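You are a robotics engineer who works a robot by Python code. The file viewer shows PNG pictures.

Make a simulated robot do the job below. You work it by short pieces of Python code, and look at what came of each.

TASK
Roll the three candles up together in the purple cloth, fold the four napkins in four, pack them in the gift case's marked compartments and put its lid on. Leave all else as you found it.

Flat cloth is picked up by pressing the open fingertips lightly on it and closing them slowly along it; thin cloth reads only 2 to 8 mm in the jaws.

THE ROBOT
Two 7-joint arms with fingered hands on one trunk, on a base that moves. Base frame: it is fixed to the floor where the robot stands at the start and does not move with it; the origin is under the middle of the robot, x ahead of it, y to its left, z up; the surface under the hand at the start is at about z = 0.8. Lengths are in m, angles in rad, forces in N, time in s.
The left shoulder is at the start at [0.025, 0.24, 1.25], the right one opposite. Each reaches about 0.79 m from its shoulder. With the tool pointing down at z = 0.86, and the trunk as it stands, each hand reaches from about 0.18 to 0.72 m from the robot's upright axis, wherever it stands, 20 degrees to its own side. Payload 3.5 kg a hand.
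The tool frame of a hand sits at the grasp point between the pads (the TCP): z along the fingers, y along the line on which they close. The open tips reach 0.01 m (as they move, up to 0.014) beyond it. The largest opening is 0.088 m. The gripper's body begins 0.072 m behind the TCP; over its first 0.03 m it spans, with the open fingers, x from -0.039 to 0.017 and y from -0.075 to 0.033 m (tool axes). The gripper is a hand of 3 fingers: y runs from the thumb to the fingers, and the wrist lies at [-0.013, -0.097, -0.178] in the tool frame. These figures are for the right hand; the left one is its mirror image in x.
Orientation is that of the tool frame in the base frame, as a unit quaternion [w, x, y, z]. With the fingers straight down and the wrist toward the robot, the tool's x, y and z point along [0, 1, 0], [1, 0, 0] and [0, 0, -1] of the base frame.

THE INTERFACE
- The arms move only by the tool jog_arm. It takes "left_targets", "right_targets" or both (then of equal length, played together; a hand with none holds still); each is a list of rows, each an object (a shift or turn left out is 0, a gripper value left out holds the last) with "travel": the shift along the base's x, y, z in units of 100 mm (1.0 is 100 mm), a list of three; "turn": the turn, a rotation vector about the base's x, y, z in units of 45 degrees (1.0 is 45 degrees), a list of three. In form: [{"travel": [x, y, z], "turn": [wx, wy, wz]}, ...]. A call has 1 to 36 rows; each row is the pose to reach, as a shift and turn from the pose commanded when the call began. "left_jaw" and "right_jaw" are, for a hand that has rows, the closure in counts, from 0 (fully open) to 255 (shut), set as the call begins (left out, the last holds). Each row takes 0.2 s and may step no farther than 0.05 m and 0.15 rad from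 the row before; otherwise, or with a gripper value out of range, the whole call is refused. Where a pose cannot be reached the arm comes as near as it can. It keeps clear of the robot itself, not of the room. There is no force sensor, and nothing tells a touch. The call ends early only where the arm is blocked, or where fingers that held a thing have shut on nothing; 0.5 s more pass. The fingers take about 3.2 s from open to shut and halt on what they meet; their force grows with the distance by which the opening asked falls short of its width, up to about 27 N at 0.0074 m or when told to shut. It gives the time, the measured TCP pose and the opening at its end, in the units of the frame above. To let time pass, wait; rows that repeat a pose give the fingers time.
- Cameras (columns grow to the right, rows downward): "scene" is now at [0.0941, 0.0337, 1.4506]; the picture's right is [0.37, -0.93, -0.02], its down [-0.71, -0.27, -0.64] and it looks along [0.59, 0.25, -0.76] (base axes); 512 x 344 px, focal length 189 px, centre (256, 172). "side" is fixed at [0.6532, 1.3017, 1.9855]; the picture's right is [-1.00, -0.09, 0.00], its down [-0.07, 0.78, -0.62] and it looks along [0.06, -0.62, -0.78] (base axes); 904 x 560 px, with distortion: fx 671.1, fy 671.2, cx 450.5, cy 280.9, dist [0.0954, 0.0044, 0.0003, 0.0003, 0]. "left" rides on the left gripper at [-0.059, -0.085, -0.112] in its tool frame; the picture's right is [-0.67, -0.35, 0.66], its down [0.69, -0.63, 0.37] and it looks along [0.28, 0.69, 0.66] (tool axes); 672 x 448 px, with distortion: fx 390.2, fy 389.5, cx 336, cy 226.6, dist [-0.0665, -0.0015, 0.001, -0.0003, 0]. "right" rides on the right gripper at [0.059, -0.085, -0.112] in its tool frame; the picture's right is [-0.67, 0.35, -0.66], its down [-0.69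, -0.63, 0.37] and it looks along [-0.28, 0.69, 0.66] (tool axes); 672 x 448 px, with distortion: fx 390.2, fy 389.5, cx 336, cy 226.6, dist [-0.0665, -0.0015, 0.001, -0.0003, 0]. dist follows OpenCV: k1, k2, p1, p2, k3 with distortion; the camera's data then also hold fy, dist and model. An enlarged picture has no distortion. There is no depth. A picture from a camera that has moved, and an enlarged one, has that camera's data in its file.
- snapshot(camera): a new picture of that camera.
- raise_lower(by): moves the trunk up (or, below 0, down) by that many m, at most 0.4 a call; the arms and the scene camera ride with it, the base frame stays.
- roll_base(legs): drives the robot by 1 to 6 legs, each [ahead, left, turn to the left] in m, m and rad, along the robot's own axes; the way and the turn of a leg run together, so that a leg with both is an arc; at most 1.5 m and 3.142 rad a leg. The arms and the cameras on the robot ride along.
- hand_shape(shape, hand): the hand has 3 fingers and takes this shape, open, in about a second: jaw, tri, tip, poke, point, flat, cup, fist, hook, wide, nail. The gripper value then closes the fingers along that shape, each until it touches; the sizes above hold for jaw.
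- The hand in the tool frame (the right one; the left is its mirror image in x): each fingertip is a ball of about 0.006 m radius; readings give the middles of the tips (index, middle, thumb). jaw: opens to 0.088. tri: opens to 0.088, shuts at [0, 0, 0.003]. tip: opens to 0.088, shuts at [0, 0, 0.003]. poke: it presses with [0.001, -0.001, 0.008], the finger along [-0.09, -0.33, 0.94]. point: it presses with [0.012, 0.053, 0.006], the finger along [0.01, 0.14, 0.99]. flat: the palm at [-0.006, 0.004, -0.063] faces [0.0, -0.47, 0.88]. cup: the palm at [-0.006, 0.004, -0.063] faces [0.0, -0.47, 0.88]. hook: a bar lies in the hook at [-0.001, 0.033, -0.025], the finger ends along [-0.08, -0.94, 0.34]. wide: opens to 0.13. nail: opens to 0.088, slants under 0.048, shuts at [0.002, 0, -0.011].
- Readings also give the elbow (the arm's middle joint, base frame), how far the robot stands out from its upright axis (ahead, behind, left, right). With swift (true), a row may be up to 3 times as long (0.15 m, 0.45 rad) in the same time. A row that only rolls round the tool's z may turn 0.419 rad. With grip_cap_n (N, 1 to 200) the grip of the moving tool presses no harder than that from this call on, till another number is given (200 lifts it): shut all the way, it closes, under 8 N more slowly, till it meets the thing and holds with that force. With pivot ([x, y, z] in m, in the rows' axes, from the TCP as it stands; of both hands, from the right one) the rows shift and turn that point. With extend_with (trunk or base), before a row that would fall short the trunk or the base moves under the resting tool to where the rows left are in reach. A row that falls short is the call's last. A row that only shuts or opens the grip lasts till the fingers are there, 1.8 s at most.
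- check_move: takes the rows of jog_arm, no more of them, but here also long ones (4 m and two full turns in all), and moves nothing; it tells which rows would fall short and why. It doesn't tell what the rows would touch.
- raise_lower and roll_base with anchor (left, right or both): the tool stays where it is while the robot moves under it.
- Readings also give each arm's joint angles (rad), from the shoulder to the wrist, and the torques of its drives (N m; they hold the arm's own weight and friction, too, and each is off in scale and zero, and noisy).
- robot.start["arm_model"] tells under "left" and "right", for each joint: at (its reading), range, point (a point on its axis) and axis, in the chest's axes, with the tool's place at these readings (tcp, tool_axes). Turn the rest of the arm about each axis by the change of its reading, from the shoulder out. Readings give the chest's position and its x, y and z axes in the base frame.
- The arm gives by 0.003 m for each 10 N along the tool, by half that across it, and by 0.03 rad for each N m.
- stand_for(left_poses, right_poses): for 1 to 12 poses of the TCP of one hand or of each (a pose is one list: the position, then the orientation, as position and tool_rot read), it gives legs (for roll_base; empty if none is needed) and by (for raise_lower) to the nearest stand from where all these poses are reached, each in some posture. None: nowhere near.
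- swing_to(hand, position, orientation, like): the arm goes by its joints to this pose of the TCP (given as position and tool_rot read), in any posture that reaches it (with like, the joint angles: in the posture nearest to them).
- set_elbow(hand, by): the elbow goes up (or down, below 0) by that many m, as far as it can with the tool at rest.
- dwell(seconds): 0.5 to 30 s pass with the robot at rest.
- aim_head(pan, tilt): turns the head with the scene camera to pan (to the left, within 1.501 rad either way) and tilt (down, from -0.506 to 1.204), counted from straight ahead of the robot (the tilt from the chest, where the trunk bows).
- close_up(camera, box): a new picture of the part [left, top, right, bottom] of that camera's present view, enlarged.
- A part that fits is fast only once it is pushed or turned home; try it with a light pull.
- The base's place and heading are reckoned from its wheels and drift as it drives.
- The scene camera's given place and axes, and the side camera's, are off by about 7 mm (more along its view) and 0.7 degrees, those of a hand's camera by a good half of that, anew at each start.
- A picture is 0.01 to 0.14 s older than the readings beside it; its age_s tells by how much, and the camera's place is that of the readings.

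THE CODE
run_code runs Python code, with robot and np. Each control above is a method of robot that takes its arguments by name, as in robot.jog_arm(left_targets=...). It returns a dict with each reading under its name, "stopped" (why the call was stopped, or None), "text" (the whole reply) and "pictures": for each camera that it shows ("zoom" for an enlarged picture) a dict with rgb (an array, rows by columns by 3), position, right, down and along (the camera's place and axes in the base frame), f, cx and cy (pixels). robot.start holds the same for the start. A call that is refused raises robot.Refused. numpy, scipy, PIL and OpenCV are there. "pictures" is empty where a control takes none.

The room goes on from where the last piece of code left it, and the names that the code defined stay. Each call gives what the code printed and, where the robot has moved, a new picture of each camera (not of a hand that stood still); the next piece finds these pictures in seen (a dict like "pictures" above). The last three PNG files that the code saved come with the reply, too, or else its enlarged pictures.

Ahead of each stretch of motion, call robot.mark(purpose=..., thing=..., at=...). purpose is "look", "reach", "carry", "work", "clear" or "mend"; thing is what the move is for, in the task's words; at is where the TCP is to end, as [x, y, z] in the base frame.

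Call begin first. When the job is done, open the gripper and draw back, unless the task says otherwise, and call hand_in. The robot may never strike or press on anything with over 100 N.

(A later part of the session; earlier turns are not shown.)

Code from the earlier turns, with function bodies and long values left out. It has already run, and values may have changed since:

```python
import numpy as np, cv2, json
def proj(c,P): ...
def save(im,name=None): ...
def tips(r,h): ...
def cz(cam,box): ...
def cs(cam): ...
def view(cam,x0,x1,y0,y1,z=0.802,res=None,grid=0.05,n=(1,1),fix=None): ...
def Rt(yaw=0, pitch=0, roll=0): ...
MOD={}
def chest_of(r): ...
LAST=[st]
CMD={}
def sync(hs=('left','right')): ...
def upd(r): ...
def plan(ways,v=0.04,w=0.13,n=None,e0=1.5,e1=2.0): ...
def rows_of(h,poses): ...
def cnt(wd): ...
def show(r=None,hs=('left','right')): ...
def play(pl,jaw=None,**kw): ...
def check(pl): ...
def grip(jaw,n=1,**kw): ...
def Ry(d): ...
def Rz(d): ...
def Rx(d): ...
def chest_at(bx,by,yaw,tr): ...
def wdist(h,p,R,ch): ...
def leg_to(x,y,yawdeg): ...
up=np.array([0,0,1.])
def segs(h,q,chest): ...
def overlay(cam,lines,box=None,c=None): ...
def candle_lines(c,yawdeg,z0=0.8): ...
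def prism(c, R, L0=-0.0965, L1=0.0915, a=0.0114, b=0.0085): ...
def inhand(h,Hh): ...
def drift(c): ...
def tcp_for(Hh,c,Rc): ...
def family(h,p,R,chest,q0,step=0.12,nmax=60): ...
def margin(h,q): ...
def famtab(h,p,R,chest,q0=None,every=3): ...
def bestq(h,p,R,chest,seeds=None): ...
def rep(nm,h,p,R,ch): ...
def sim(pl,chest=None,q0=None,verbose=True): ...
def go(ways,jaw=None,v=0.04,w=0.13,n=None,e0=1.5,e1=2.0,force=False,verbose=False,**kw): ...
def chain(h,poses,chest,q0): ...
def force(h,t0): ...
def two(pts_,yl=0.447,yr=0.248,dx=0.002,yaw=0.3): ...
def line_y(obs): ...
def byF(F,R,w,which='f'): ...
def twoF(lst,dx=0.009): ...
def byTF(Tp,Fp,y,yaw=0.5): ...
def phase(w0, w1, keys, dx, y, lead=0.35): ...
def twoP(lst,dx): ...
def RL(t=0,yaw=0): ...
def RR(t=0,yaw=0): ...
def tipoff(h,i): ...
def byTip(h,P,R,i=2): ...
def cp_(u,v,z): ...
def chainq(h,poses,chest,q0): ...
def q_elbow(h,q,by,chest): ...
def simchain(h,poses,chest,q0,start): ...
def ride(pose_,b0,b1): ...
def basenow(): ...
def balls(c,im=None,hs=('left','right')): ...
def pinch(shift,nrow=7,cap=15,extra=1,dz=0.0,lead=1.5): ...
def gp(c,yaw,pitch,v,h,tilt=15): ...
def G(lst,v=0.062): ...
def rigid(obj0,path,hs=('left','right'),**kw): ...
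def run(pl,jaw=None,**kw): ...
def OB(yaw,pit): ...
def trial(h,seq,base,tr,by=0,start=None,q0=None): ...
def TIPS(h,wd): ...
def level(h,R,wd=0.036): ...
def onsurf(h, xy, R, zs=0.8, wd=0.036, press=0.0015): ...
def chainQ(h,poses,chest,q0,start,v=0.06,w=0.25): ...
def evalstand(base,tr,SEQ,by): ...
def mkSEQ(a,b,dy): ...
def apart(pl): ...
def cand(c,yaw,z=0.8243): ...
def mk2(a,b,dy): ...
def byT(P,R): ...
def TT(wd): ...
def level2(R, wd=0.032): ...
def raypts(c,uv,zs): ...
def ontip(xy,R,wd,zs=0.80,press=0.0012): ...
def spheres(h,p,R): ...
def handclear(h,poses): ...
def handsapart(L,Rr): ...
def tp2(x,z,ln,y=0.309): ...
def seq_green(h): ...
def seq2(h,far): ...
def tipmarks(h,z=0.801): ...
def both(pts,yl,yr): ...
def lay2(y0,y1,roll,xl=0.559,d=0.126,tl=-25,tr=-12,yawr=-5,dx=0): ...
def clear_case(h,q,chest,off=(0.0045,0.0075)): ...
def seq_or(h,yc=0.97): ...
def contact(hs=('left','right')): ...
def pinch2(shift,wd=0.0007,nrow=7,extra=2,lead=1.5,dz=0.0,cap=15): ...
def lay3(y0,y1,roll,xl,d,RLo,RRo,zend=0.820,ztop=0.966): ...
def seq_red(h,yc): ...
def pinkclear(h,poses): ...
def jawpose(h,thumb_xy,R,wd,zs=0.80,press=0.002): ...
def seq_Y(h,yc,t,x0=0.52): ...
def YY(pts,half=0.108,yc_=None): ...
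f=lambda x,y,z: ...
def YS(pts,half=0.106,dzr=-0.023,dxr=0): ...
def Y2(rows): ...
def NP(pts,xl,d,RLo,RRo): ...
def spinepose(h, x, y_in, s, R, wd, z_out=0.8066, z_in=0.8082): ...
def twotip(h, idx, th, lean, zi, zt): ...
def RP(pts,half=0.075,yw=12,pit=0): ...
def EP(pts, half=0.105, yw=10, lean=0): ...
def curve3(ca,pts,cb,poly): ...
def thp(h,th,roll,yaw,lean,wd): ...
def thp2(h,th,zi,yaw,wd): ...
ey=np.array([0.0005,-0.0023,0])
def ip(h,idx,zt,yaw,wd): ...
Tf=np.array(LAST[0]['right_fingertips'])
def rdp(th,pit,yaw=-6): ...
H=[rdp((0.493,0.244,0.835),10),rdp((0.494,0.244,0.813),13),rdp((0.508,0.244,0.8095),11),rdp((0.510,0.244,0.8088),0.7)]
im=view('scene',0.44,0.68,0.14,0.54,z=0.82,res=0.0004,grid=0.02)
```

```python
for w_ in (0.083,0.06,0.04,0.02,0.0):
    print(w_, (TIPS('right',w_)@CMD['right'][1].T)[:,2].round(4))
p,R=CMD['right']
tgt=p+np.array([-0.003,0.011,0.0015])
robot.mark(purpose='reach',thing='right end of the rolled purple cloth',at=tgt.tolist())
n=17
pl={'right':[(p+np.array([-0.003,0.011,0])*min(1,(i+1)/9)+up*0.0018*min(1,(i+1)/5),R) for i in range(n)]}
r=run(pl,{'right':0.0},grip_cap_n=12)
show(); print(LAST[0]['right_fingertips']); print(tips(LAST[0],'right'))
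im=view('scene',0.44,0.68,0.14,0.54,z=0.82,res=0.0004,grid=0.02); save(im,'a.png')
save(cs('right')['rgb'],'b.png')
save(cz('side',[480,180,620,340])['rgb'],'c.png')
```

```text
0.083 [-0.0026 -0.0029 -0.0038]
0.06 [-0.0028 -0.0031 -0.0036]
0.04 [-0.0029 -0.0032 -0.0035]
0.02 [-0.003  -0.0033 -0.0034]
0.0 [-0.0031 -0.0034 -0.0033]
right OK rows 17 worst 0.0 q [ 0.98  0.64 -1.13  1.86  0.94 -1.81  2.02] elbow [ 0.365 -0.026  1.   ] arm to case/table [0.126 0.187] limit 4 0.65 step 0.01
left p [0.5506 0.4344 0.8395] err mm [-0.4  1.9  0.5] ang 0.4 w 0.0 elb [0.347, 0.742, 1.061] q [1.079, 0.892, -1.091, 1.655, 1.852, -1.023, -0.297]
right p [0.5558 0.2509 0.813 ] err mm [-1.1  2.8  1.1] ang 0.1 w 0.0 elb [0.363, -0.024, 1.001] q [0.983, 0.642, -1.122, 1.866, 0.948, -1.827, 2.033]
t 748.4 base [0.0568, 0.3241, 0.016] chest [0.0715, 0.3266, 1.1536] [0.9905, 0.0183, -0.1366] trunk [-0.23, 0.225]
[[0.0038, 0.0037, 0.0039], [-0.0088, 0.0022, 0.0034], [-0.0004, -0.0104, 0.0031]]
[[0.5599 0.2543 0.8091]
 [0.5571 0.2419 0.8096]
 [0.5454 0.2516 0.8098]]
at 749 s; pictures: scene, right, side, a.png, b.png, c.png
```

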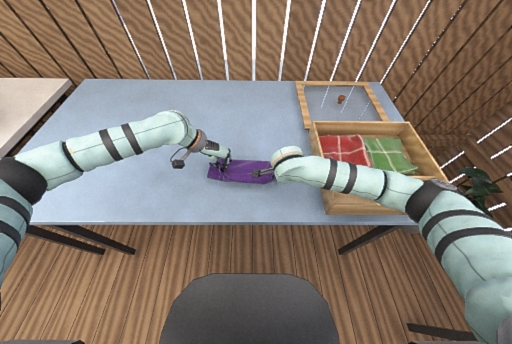

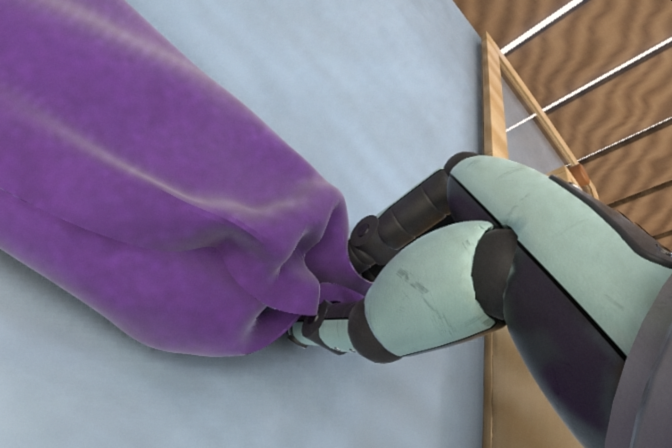

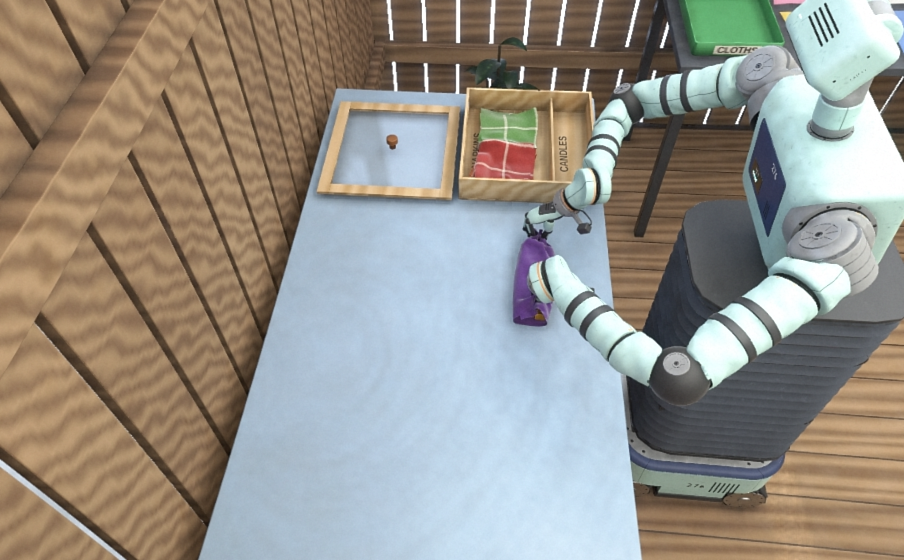

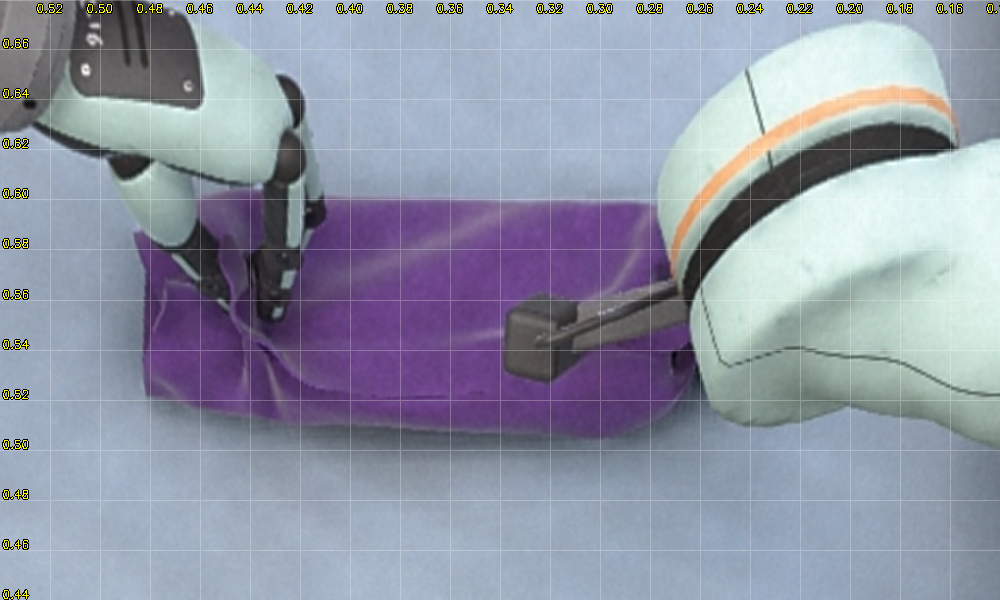

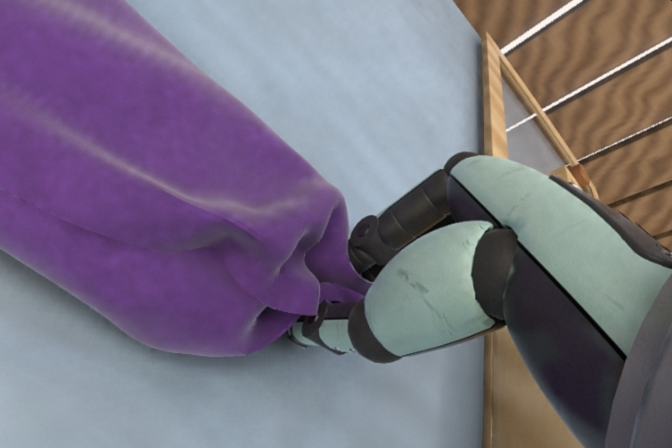

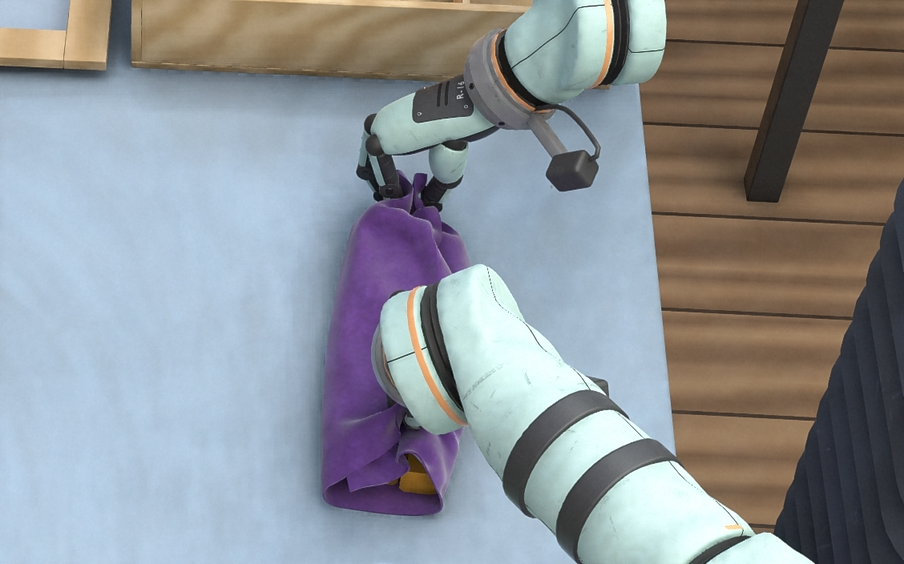

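```python
pR,RR_=CMD['right']; pL,RL_=CMD['left']
tR=pR+np.array([0,0.003,0.030]); tL=pL+np.array([0,0,0.031])
robot.mark(purpose='carry',thing='candles rolled in the purple cloth',at=tR.tolist())
r=go({'left':[(tL,RL_)],'right':[(tR,RR_)]},v=0.004)
show(); print(LAST[0]['right_fingertips'],LAST[0]['left_fingertips'])
im=view('scene',0.44,0.68,0.14,0.54,z=0.83,res=0.0004,grid=0.02); save(im,'a.png')
save(cs('left')['rgb'],'b.png')
save(cz('side',[480,180,620,340])['rgb'],'c.png')
```

```text
left p [0.5503 0.4347 0.8703] err mm [-0.7  2.2  0.3] ang 0.4 w 0.0 elb [0.349, 0.748, 1.079] q [1.126, 0.932, -1.079, 1.705, 1.892, -1.063, -0.241]
right p [0.5567 0.2538 0.8425] err mm [-0.2  2.7  0.6] ang 0.2 w 0.0 elb [0.372, -0.024, 1.015] q [1.03, 0.654, -1.093, 1.913, 1.045, -1.915, 2.07]
t 750.9 base [0.0568, 0.3241, 0.016] chest [0.0722, 0.3266, 1.1538] [0.9904, 0.0183, -0.137] trunk [-0.23, 0.225]
[[0.0071, 0.0014, 0.003], [-0.0088, 0.0022, 0.0034], [-0.0009, -0.0122, 0.0033]] [[-0.0058, 0.0034, 0.0048], [0.0087, 0.0024, 0.0044], [0.0, -0.0065, 0.0033]]
at 751 s; pictures: scene, right, left, side, a.png, b.png, c.png
```

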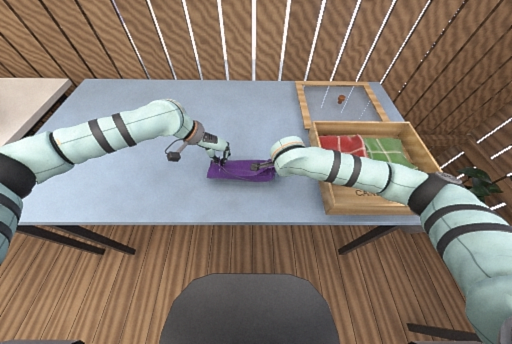

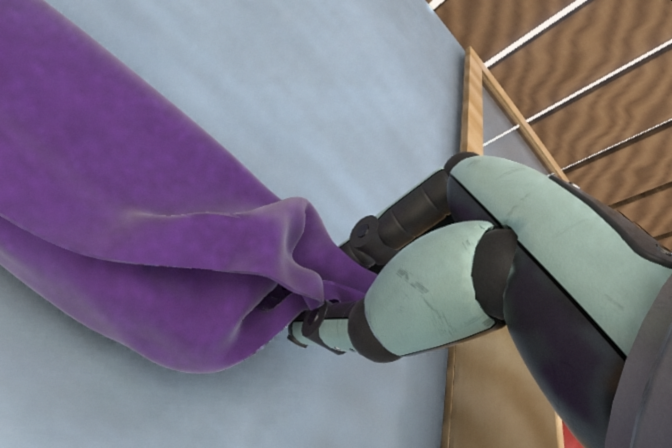

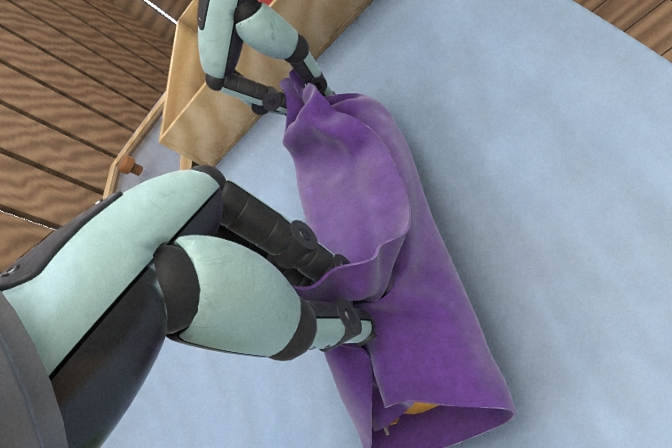

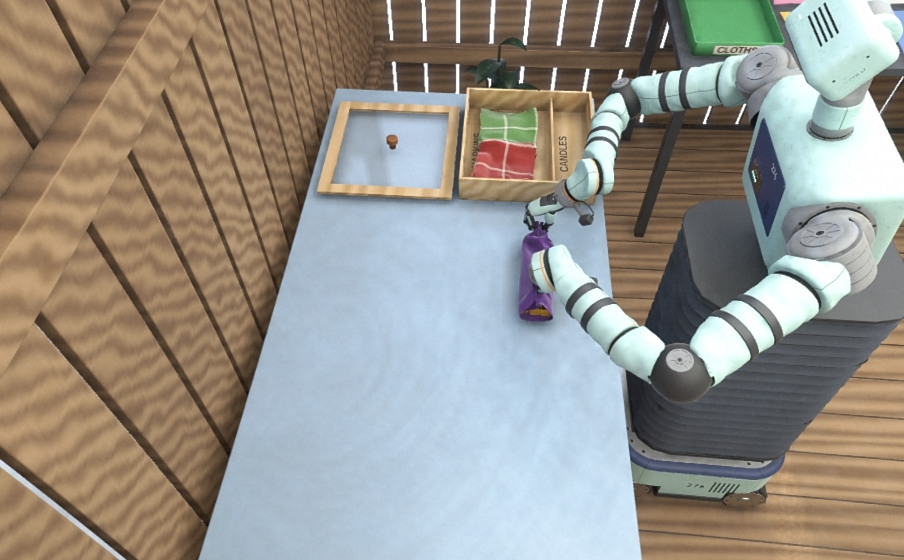

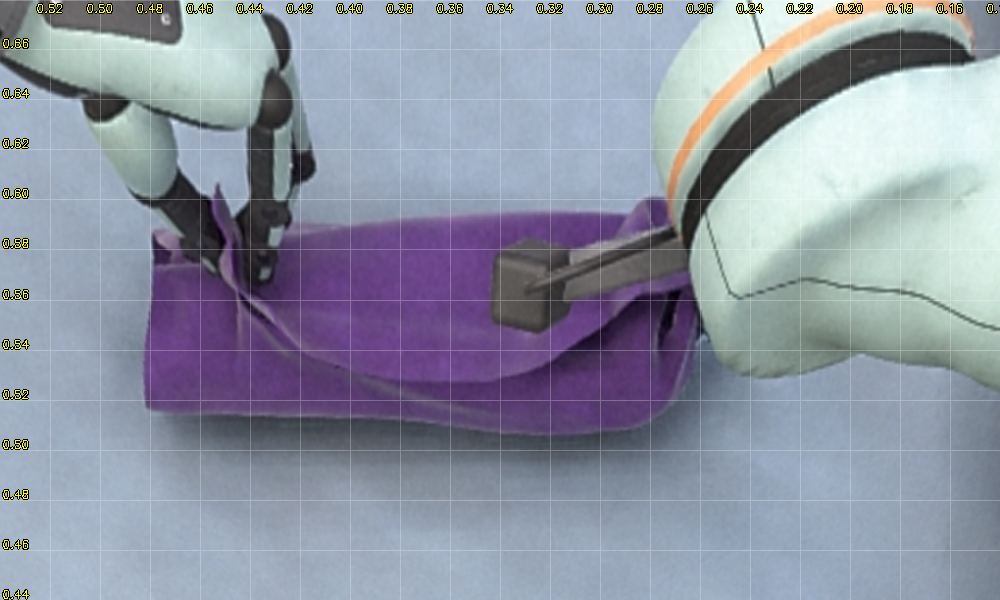

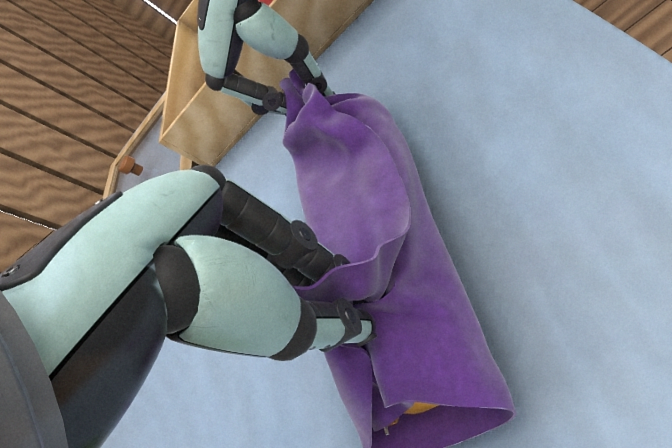

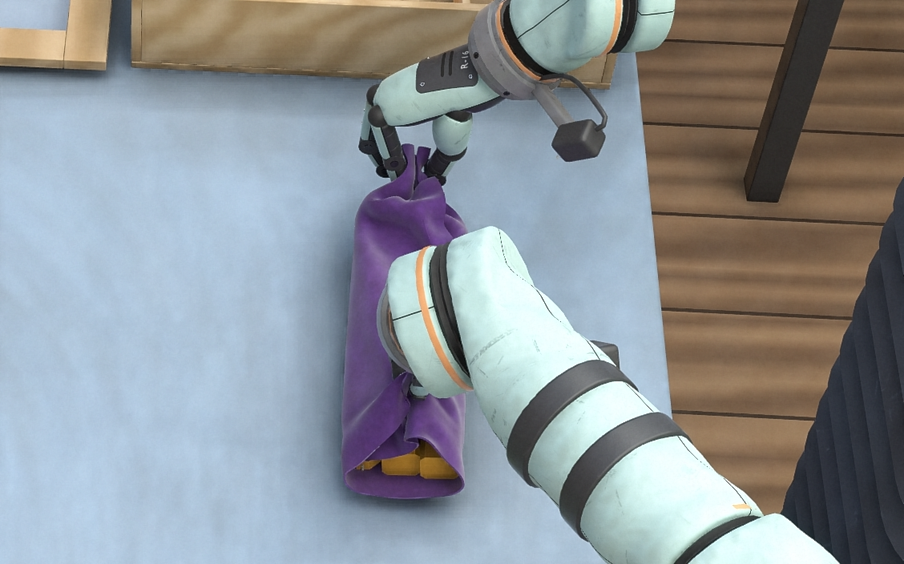

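```python
cR=cz('right',[120,130,420,420]); save(cR['rgb'],'a.png')
cS=cz('side',[505,290,565,330]); save(cS['rgb'],'b.png')
cL=cz('left',[250,40,450,200]); save(cL['rgb'],'c.png')
```

```text
at 751 s; pictures: a.png, b.png, c.png
```

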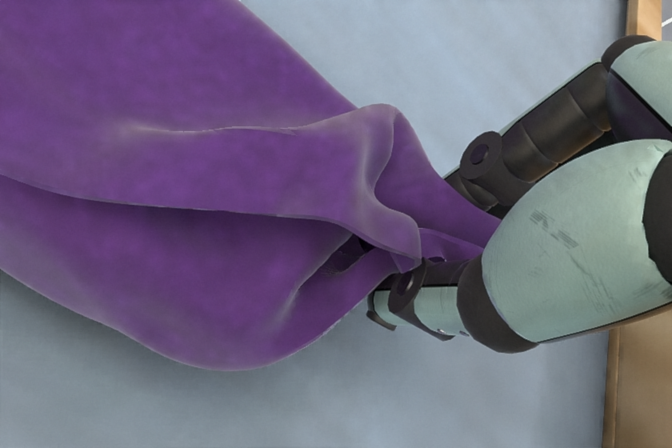

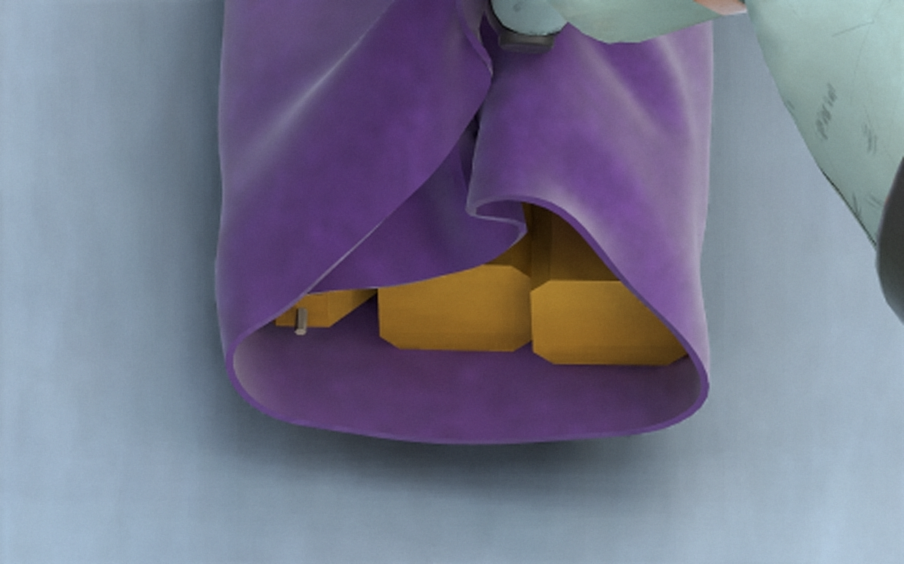

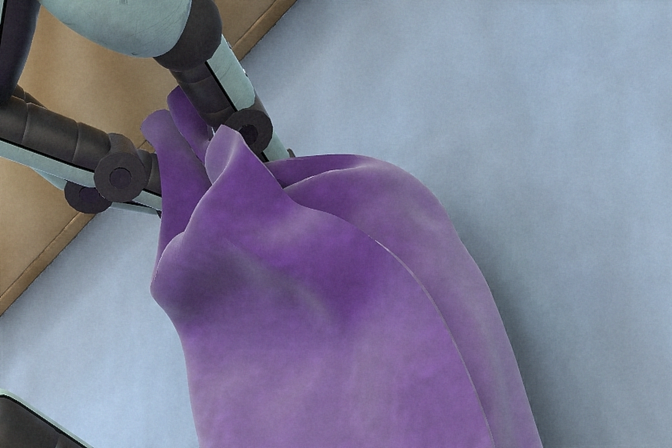

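```python
def purple_mask(rgb):
    import cv2
    hsv=cv2.cvtColor(rgb,cv2.COLOR_RGB2HSV)
    return ((hsv[...,0]>128)&(hsv[...,0]<160)&(hsv[...,1]>50))
def hull_roll(cams,xs,ys,zs):
    X,Y,Z=np.meshgrid(xs,ys,zs,indexing='ij'); P=np.c_[X.ravel(),Y.ravel(),Z.ravel()]
    ok=np.ones(len(P),bool)
    for c,bg in cams:
        uv=proj(c,P); H,W=bg.shape
        u=np.round(uv[:,0]).astype(int); v=np.round(uv[:,1]).astype(int)
        front=((P-np.array(c['position']))@np.array(c['along']))>0.03
        ins=(u>=0)&(u<W)&(v>=0)&(v<H)&front
        m=np.zeros(len(P),bool); m[ins]=bg[v[ins],u[ins]]
        ok&=~m
    return ok.reshape(X.shape)
import cv2
def table_mask(rgb):
    hsv=cv2.cvtColor(cv2.GaussianBlur(rgb,(5,5),0),cv2.COLOR_RGB2HSV)
    return (hsv[...,0]>95)&(hsv[...,0]<122)&(hsv[...,1]>25)&(hsv[...,2]>50)
cA=cz('scene',[195,145,295,200]); cB=cz('side',[480,190,620,335]); cC=cs('left'); cD=cs('right')
cams=[(cA,table_mask(cA['rgb'])),(drift(cB),table_mask(cB['rgb'])),(cC,table_mask(cC['rgb'])),(cD,table_mask(cD['rgb']))]
xs=np.arange(0.48,0.63,0.001); ys=np.array([0.28,0.30,0.33,0.37,0.41,0.45,0.47]); zs=np.arange(0.79,0.89,0.001)
ok=hull_roll(cams,xs,ys,zs)
ims=[]
for j,y in enumerate(ys):
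    a=(ok[:,j,::-1].T*200).astype(np.uint8); a=np.dstack([a]*3); a[np.argmin(abs(zs[::-1]-0.80))]=(255,0,0); a[:,0]=(0,255,0)
    ims.append(cv2.resize(a,None,fx=2,fy=2,interpolation=0))
ims.append(ims[0]*0)
save(np.vstack([np.hstack(ims[:4]),np.hstack(ims[4:])]),'a.png')
save(np.vstack([np.hstack([cv2.resize(np.where(m[...,None],0,c['rgb']).astype(np.uint8),(500,330)) for c,m in cams[i:i+2]]) for i in (0,2)]),'b.png')
```

```text
at 751 s; pictures: a.png, b.png
```

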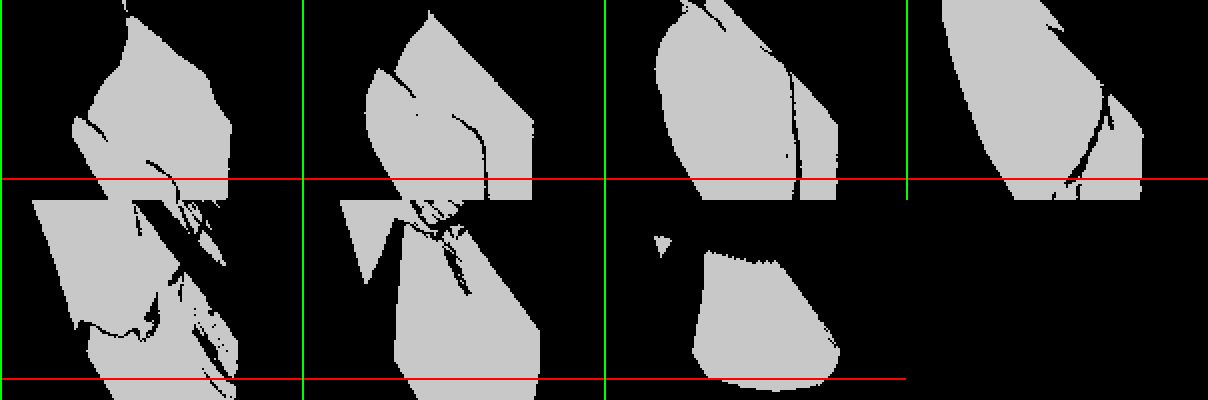

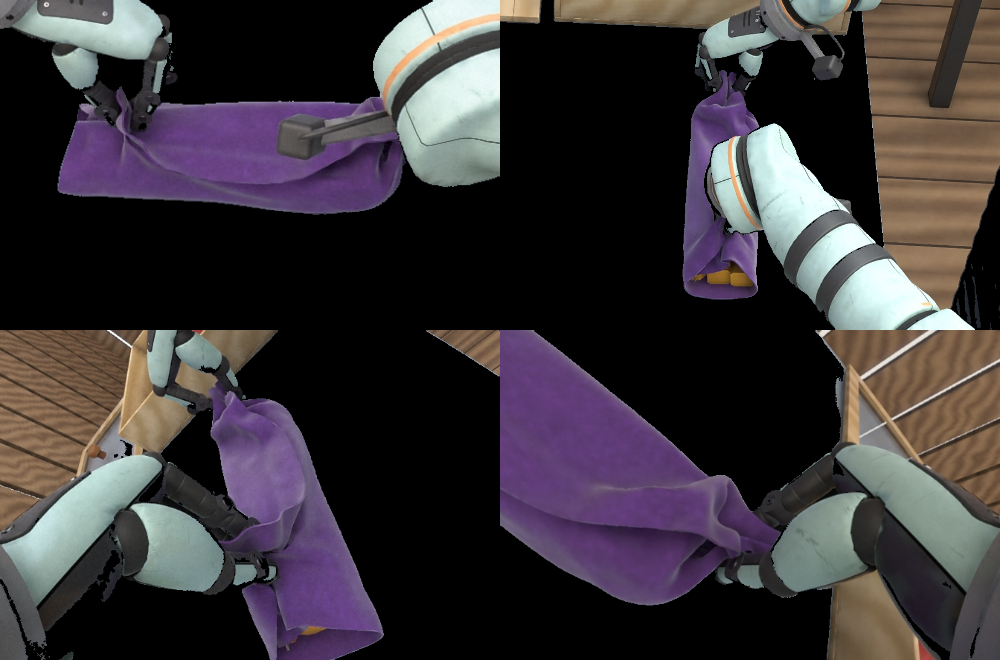

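```python
a0=cs('left')['rgb']; b0=cs('right')['rgb']
r=upd(robot.dwell(seconds=4))
a1=cs('left')['rgb']; b1=cs('right')['rgb']
print(LAST[0]['right_fingertips'],LAST[0]['left_fingertips'])
def dd(a,b):
    g=cv2.GaussianBlur(a,(3,3),0).astype(float); h=cv2.GaussianBlur(b,(3,3),0).astype(float)
    return np.clip(np.abs(g-h)*4,0,255).astype(np.uint8)
save(np.vstack([np.hstack([a1,dd(a0,a1)]),np.hstack([b1,dd(b0,b1)])]),'a.png')
```

```text
[[0.0071, 0.0014, 0.003], [-0.0088, 0.0022, 0.0034], [-0.0009, -0.0122, 0.0033]] [[-0.0058, 0.0034, 0.0048], [0.0087, 0.0024, 0.0044], [0.0, -0.0065, 0.0033]]
at 755 s; pictures: scene, side, a.png
```

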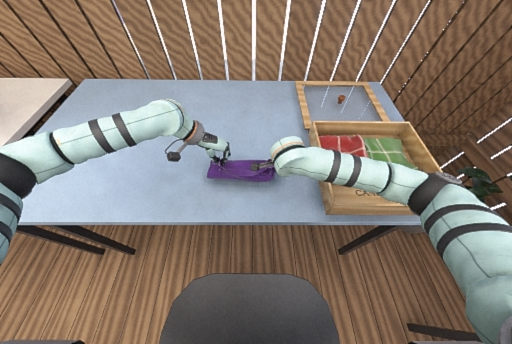

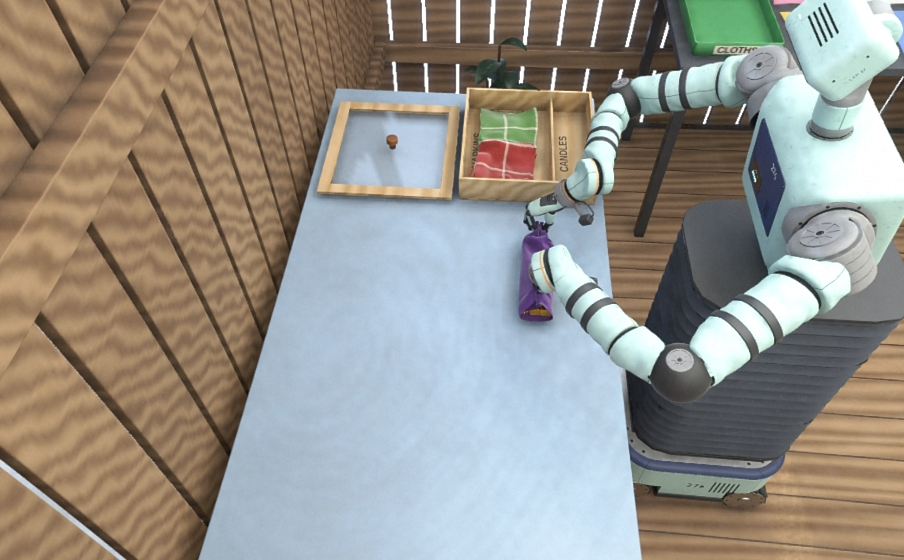

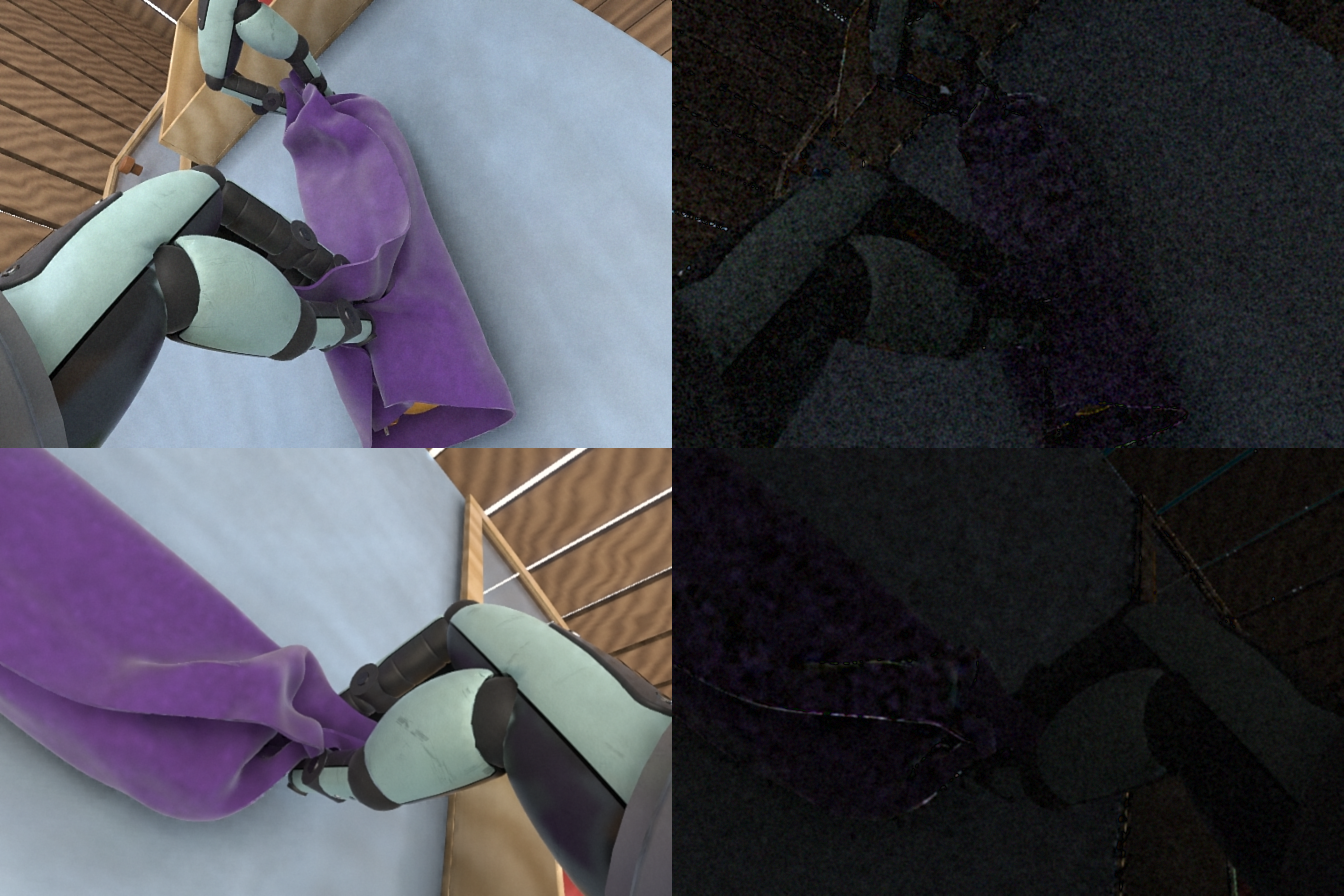

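```python
print(MOD['right']['lo'],MOD['right']['hi']); print(basenow())
pL,RL_=CMD['left']; pR,RR_=CMD['right']
ch=chest_of(LAST[0])
for base in [(-0.02,-0.08,0.9),(0.02,-0.08,0.9),(0.057,-0.08,0.9),(0.057,-0.04,0.9),(0.10,-0.08,0.9),(0.0,-0.04,0.9),(0.02,0.0,0.9)]:
    out=[]
    for h,(p,R) in (('left',CMD['left']),('right',CMD['right'])):
        # hands move first (to their place relative to the base), then base drives, then lower
        fin=p+np.array([0.480-0.556,-0.07-0.362,0])
        rel=ride((fin+up*0.085,R),base,basenow())
        r1=chainQ(h,[(p+up*0.085,R),rel],ch,LAST[0][h+'_joint angles'],CMD[h])
        ch2=chest_at(*base,-0.10)
        r2=chainQ(h,[(fin+up*(-0.03 if h=='left' else -0.005),R)],ch2,r1['q'],(fin+up*0.085,R))
        out.append('%s up: w%.3f mg%.2f(q%d) cl%.3f | down w%.3f mg%.2f(q%d) cl%.3f'%(h,r1['worst'],r1['mg'],r1['j'],r1['cl'],r2['worst'],r2['mg'],r2['j'],r2['cl']))
    print(base,*out,sep='\n   ')
```

```text
[-1.1519 -0.4014 -2.5656  0.0349 -2.8623 -2.8623 -3.002 ] [2.9671 2.5656 2.5656 2.5133 2.8623 2.8623 3.002 ]
(0.0568, 0.3241, np.float64(0.9167324722093172))
(-0.02, -0.08, 0.9)
   left up: w0.000 mg0.76(q4) cl0.264 | down w0.000 mg0.77(q4) cl0.150
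   right up: w0.000 mg0.46(q4) cl0.157 | down w0.000 mg0.47(q4) cl0.150
(0.02, -0.08, 0.9)
   left up: w0.000 mg0.59(q4) cl0.267 | down w0.000 mg0.59(q4) cl0.150
   right up: w0.000 mg0.31(q4) cl0.158 | down w0.000 mg0.33(q4) cl0.150
(0.057, -0.08, 0.9)
   left up: w0.000 mg0.43(q4) cl0.264 | down w0.000 mg0.44(q4) cl0.150
   right up: w0.000 mg0.19(q4) cl0.157 | down w0.000 mg0.20(q4) cl0.149
(0.057, -0.04, 0.9)
   left up: w0.000 mg0.47(q4) cl0.266 | down w0.000 mg0.47(q4) cl0.150
   right up: w0.000 mg0.13(q4) cl0.158 | down w0.000 mg0.14(q4) cl0.150
(0.1, -0.08, 0.9)
   left up: w0.000 mg0.26(q4) cl0.264 | down w0.000 mg0.26(q4) cl0.150
   right up: w0.000 mg0.05(q4) cl0.157 | down w0.000 mg0.06(q4) cl0.145
(0.0, -0.04, 0.9)
   left up: w0.000 mg0.71(q4) cl0.263 | down w0.000 mg0.72(q4) cl0.150
   right up: w0.000 mg0.33(q4) cl0.157 | down w0.000 mg0.34(q4) cl0.150
(0.02, 0.0, 0.9)
   left up: w0.000 mg0.68(q4) cl0.268 | down w0.000 mg0.68(q4) cl0.150
   right up: w0.000 mg0.23(q4) cl0.159 | down w0.000 mg0.24(q4) cl0.150
at 755 s; pictures: none, as the robot has not moved
```

```python
pL,RL_=CMD['left']; pR,RR_=CMD['right']
robot.mark(purpose='carry',thing='candles rolled in the purple cloth',at=(pR+up*0.085).tolist())
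r=go({'left':[(pL+up*0.02,RL_)],'right':[(pR+up*0.02,RR_)]},v=0.005)
a2=cs('left')['rgb']; b2=cs('right')['rgb']
print(LAST[0]['right_fingertips'],LAST[0]['left_fingertips'])
save(np.vstack([np.hstack([a2,dd(a2,a1)]),np.hstack([b2,dd(b2,b1)])]),'a.png')
save(cz('side',[480,180,620,340])['rgb'],'c.png')
```

```text
[[0.0071, 0.0014, 0.003], [-0.0088, 0.0022, 0.0034], [-0.0009, -0.0122, 0.0033]] [[-0.0058, 0.0034, 0.0048], [0.0087, 0.0024, 0.0044], [0.0, -0.0065, 0.0033]]
at 757 s; pictures: scene, right, left, side, a.png, c.png
```

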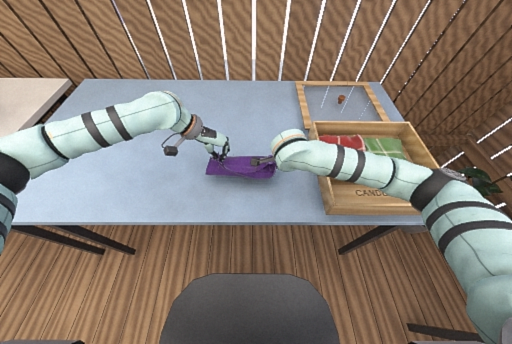

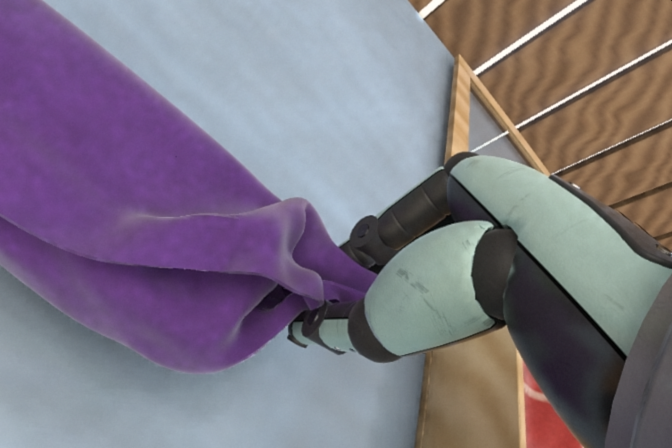

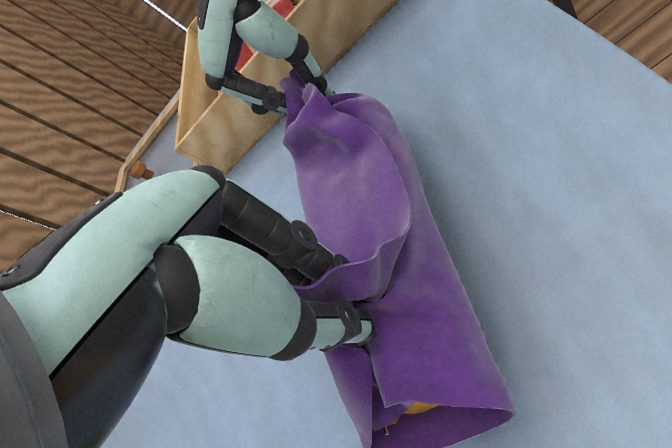

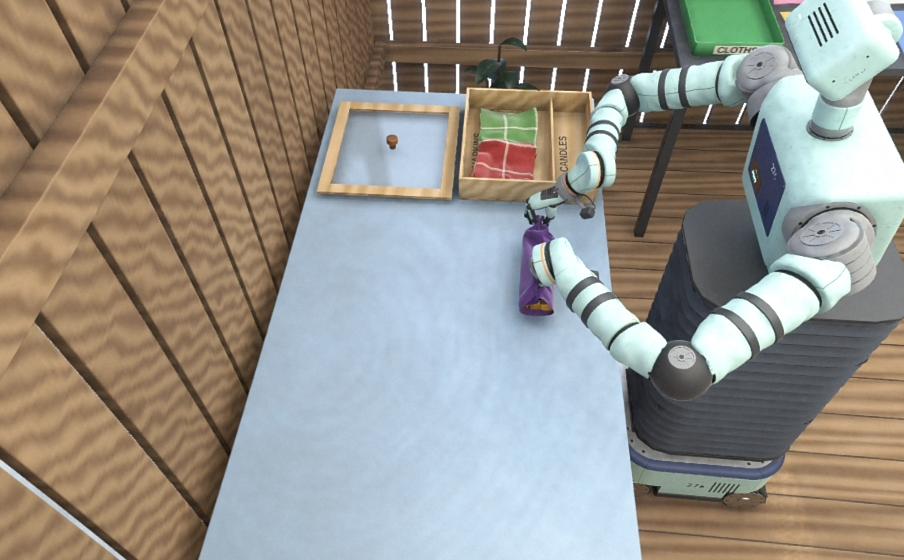

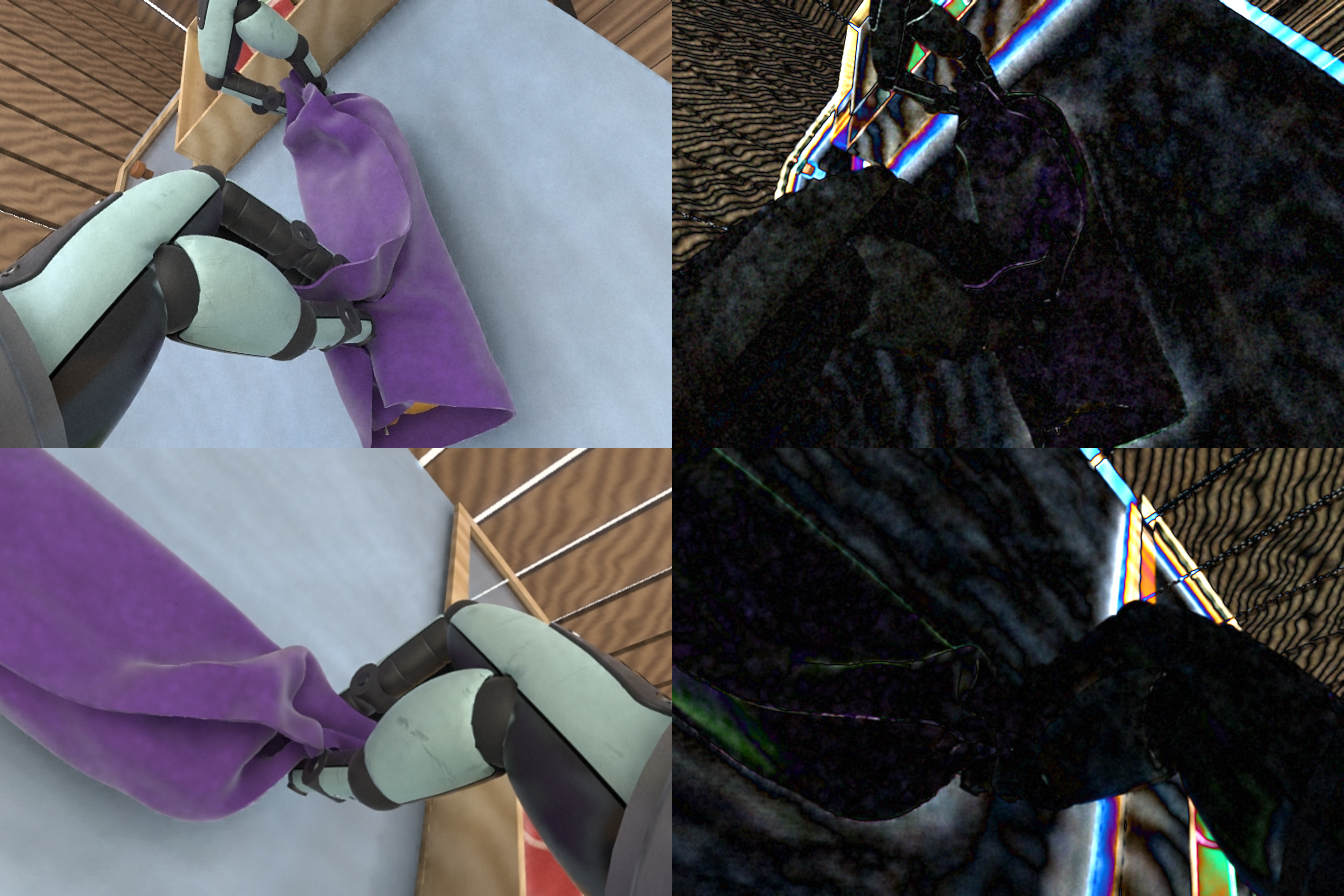

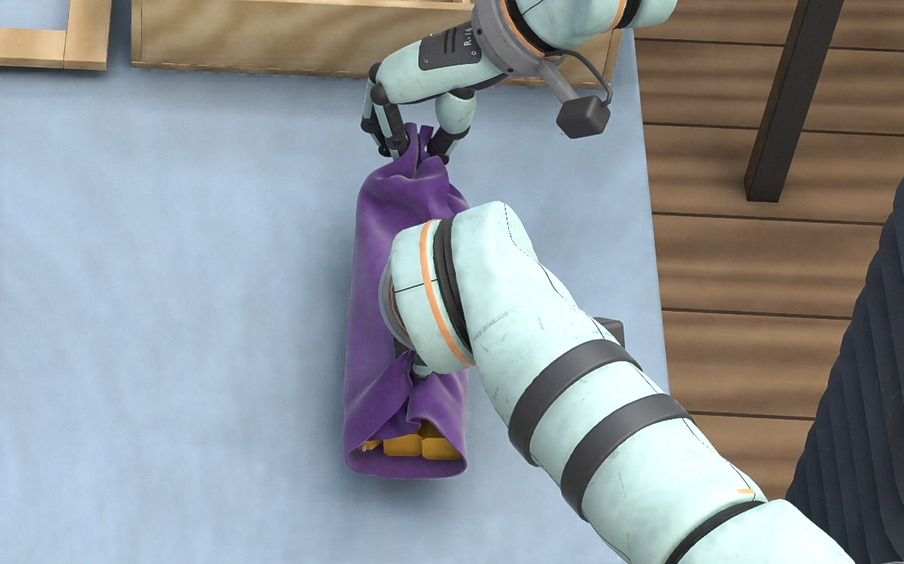

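```python
pL,RL_=CMD['left']; pR,RR_=CMD['right']
d=np.array([-0.02,-0.02,0.064])
robot.mark(purpose='carry',thing='candles rolled in the purple cloth',at=[0.48,-0.175,0.926])
r=go({'left':[(pL+d+up*0.004,RL_)],'right':[(pR+d,RR_)]},v=0.009)
print(LAST[0]['right_fingertips'],LAST[0]['left_fingertips'])
ok=LAST[0]['right_fingertips'][2][1]<-0.011
a3=cs('left')['rgb']; b3=cs('right')['rgb']
mL=purple_mask(a2); mR=purple_mask(b2)
sameL=(purple_mask(a3)&mL).sum()/mL.sum(); sameR=(purple_mask(b3)&mR).sum()/mR.sum(); print(sameL,sameR)
if ok and min(sameL,sameR)>0.9:
    r=upd(robot.roll_base(legs=[leg_to(0.0,-0.075,0.9)])); sync(); print(r['stopped'])
show()
save(view('scene',0.38,0.80,-0.30,0.20,z=0.868,res=0.0005,grid=0.02),'a.png')
save(cz('side',[440,60,640,240])['rgb'],'c.png')
```

```text
[[0.0071, 0.0014, 0.003], [-0.0088, 0.0022, 0.0034], [-0.0009, -0.0122, 0.0033]] [[-0.0058, 0.0034, 0.0048], [0.0087, 0.0024, 0.0044], [0.0, -0.0065, 0.0033]]
0.9768204015192621 0.9706499993787044
None
left p [ 0.4762 -0.0088  0.9583] err mm [0. 0. 0.] ang 0.0 w 0.0 elb [0.305, 0.329, 1.128] q [1.29, 1.002, -1.058, 1.857, 1.981, -1.159, -0.016]
right p [ 0.4817 -0.1899  0.9262] err mm [0. 0. 0.] ang 0.0 w 0.0 elb [0.326, -0.469, 1.057] q [1.124, 0.773, -0.983, 2.121, 1.368, -2.162, 2.215]
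t 762.2 base [0.0009, -0.0951, 0.019] chest [0.0172, -0.0961, 1.1538] [0.9905, 0.0166, -0.1366] trunk [-0.231, 0.224]
at 762 s; pictures: scene, right, left, side, a.png, c.png
```

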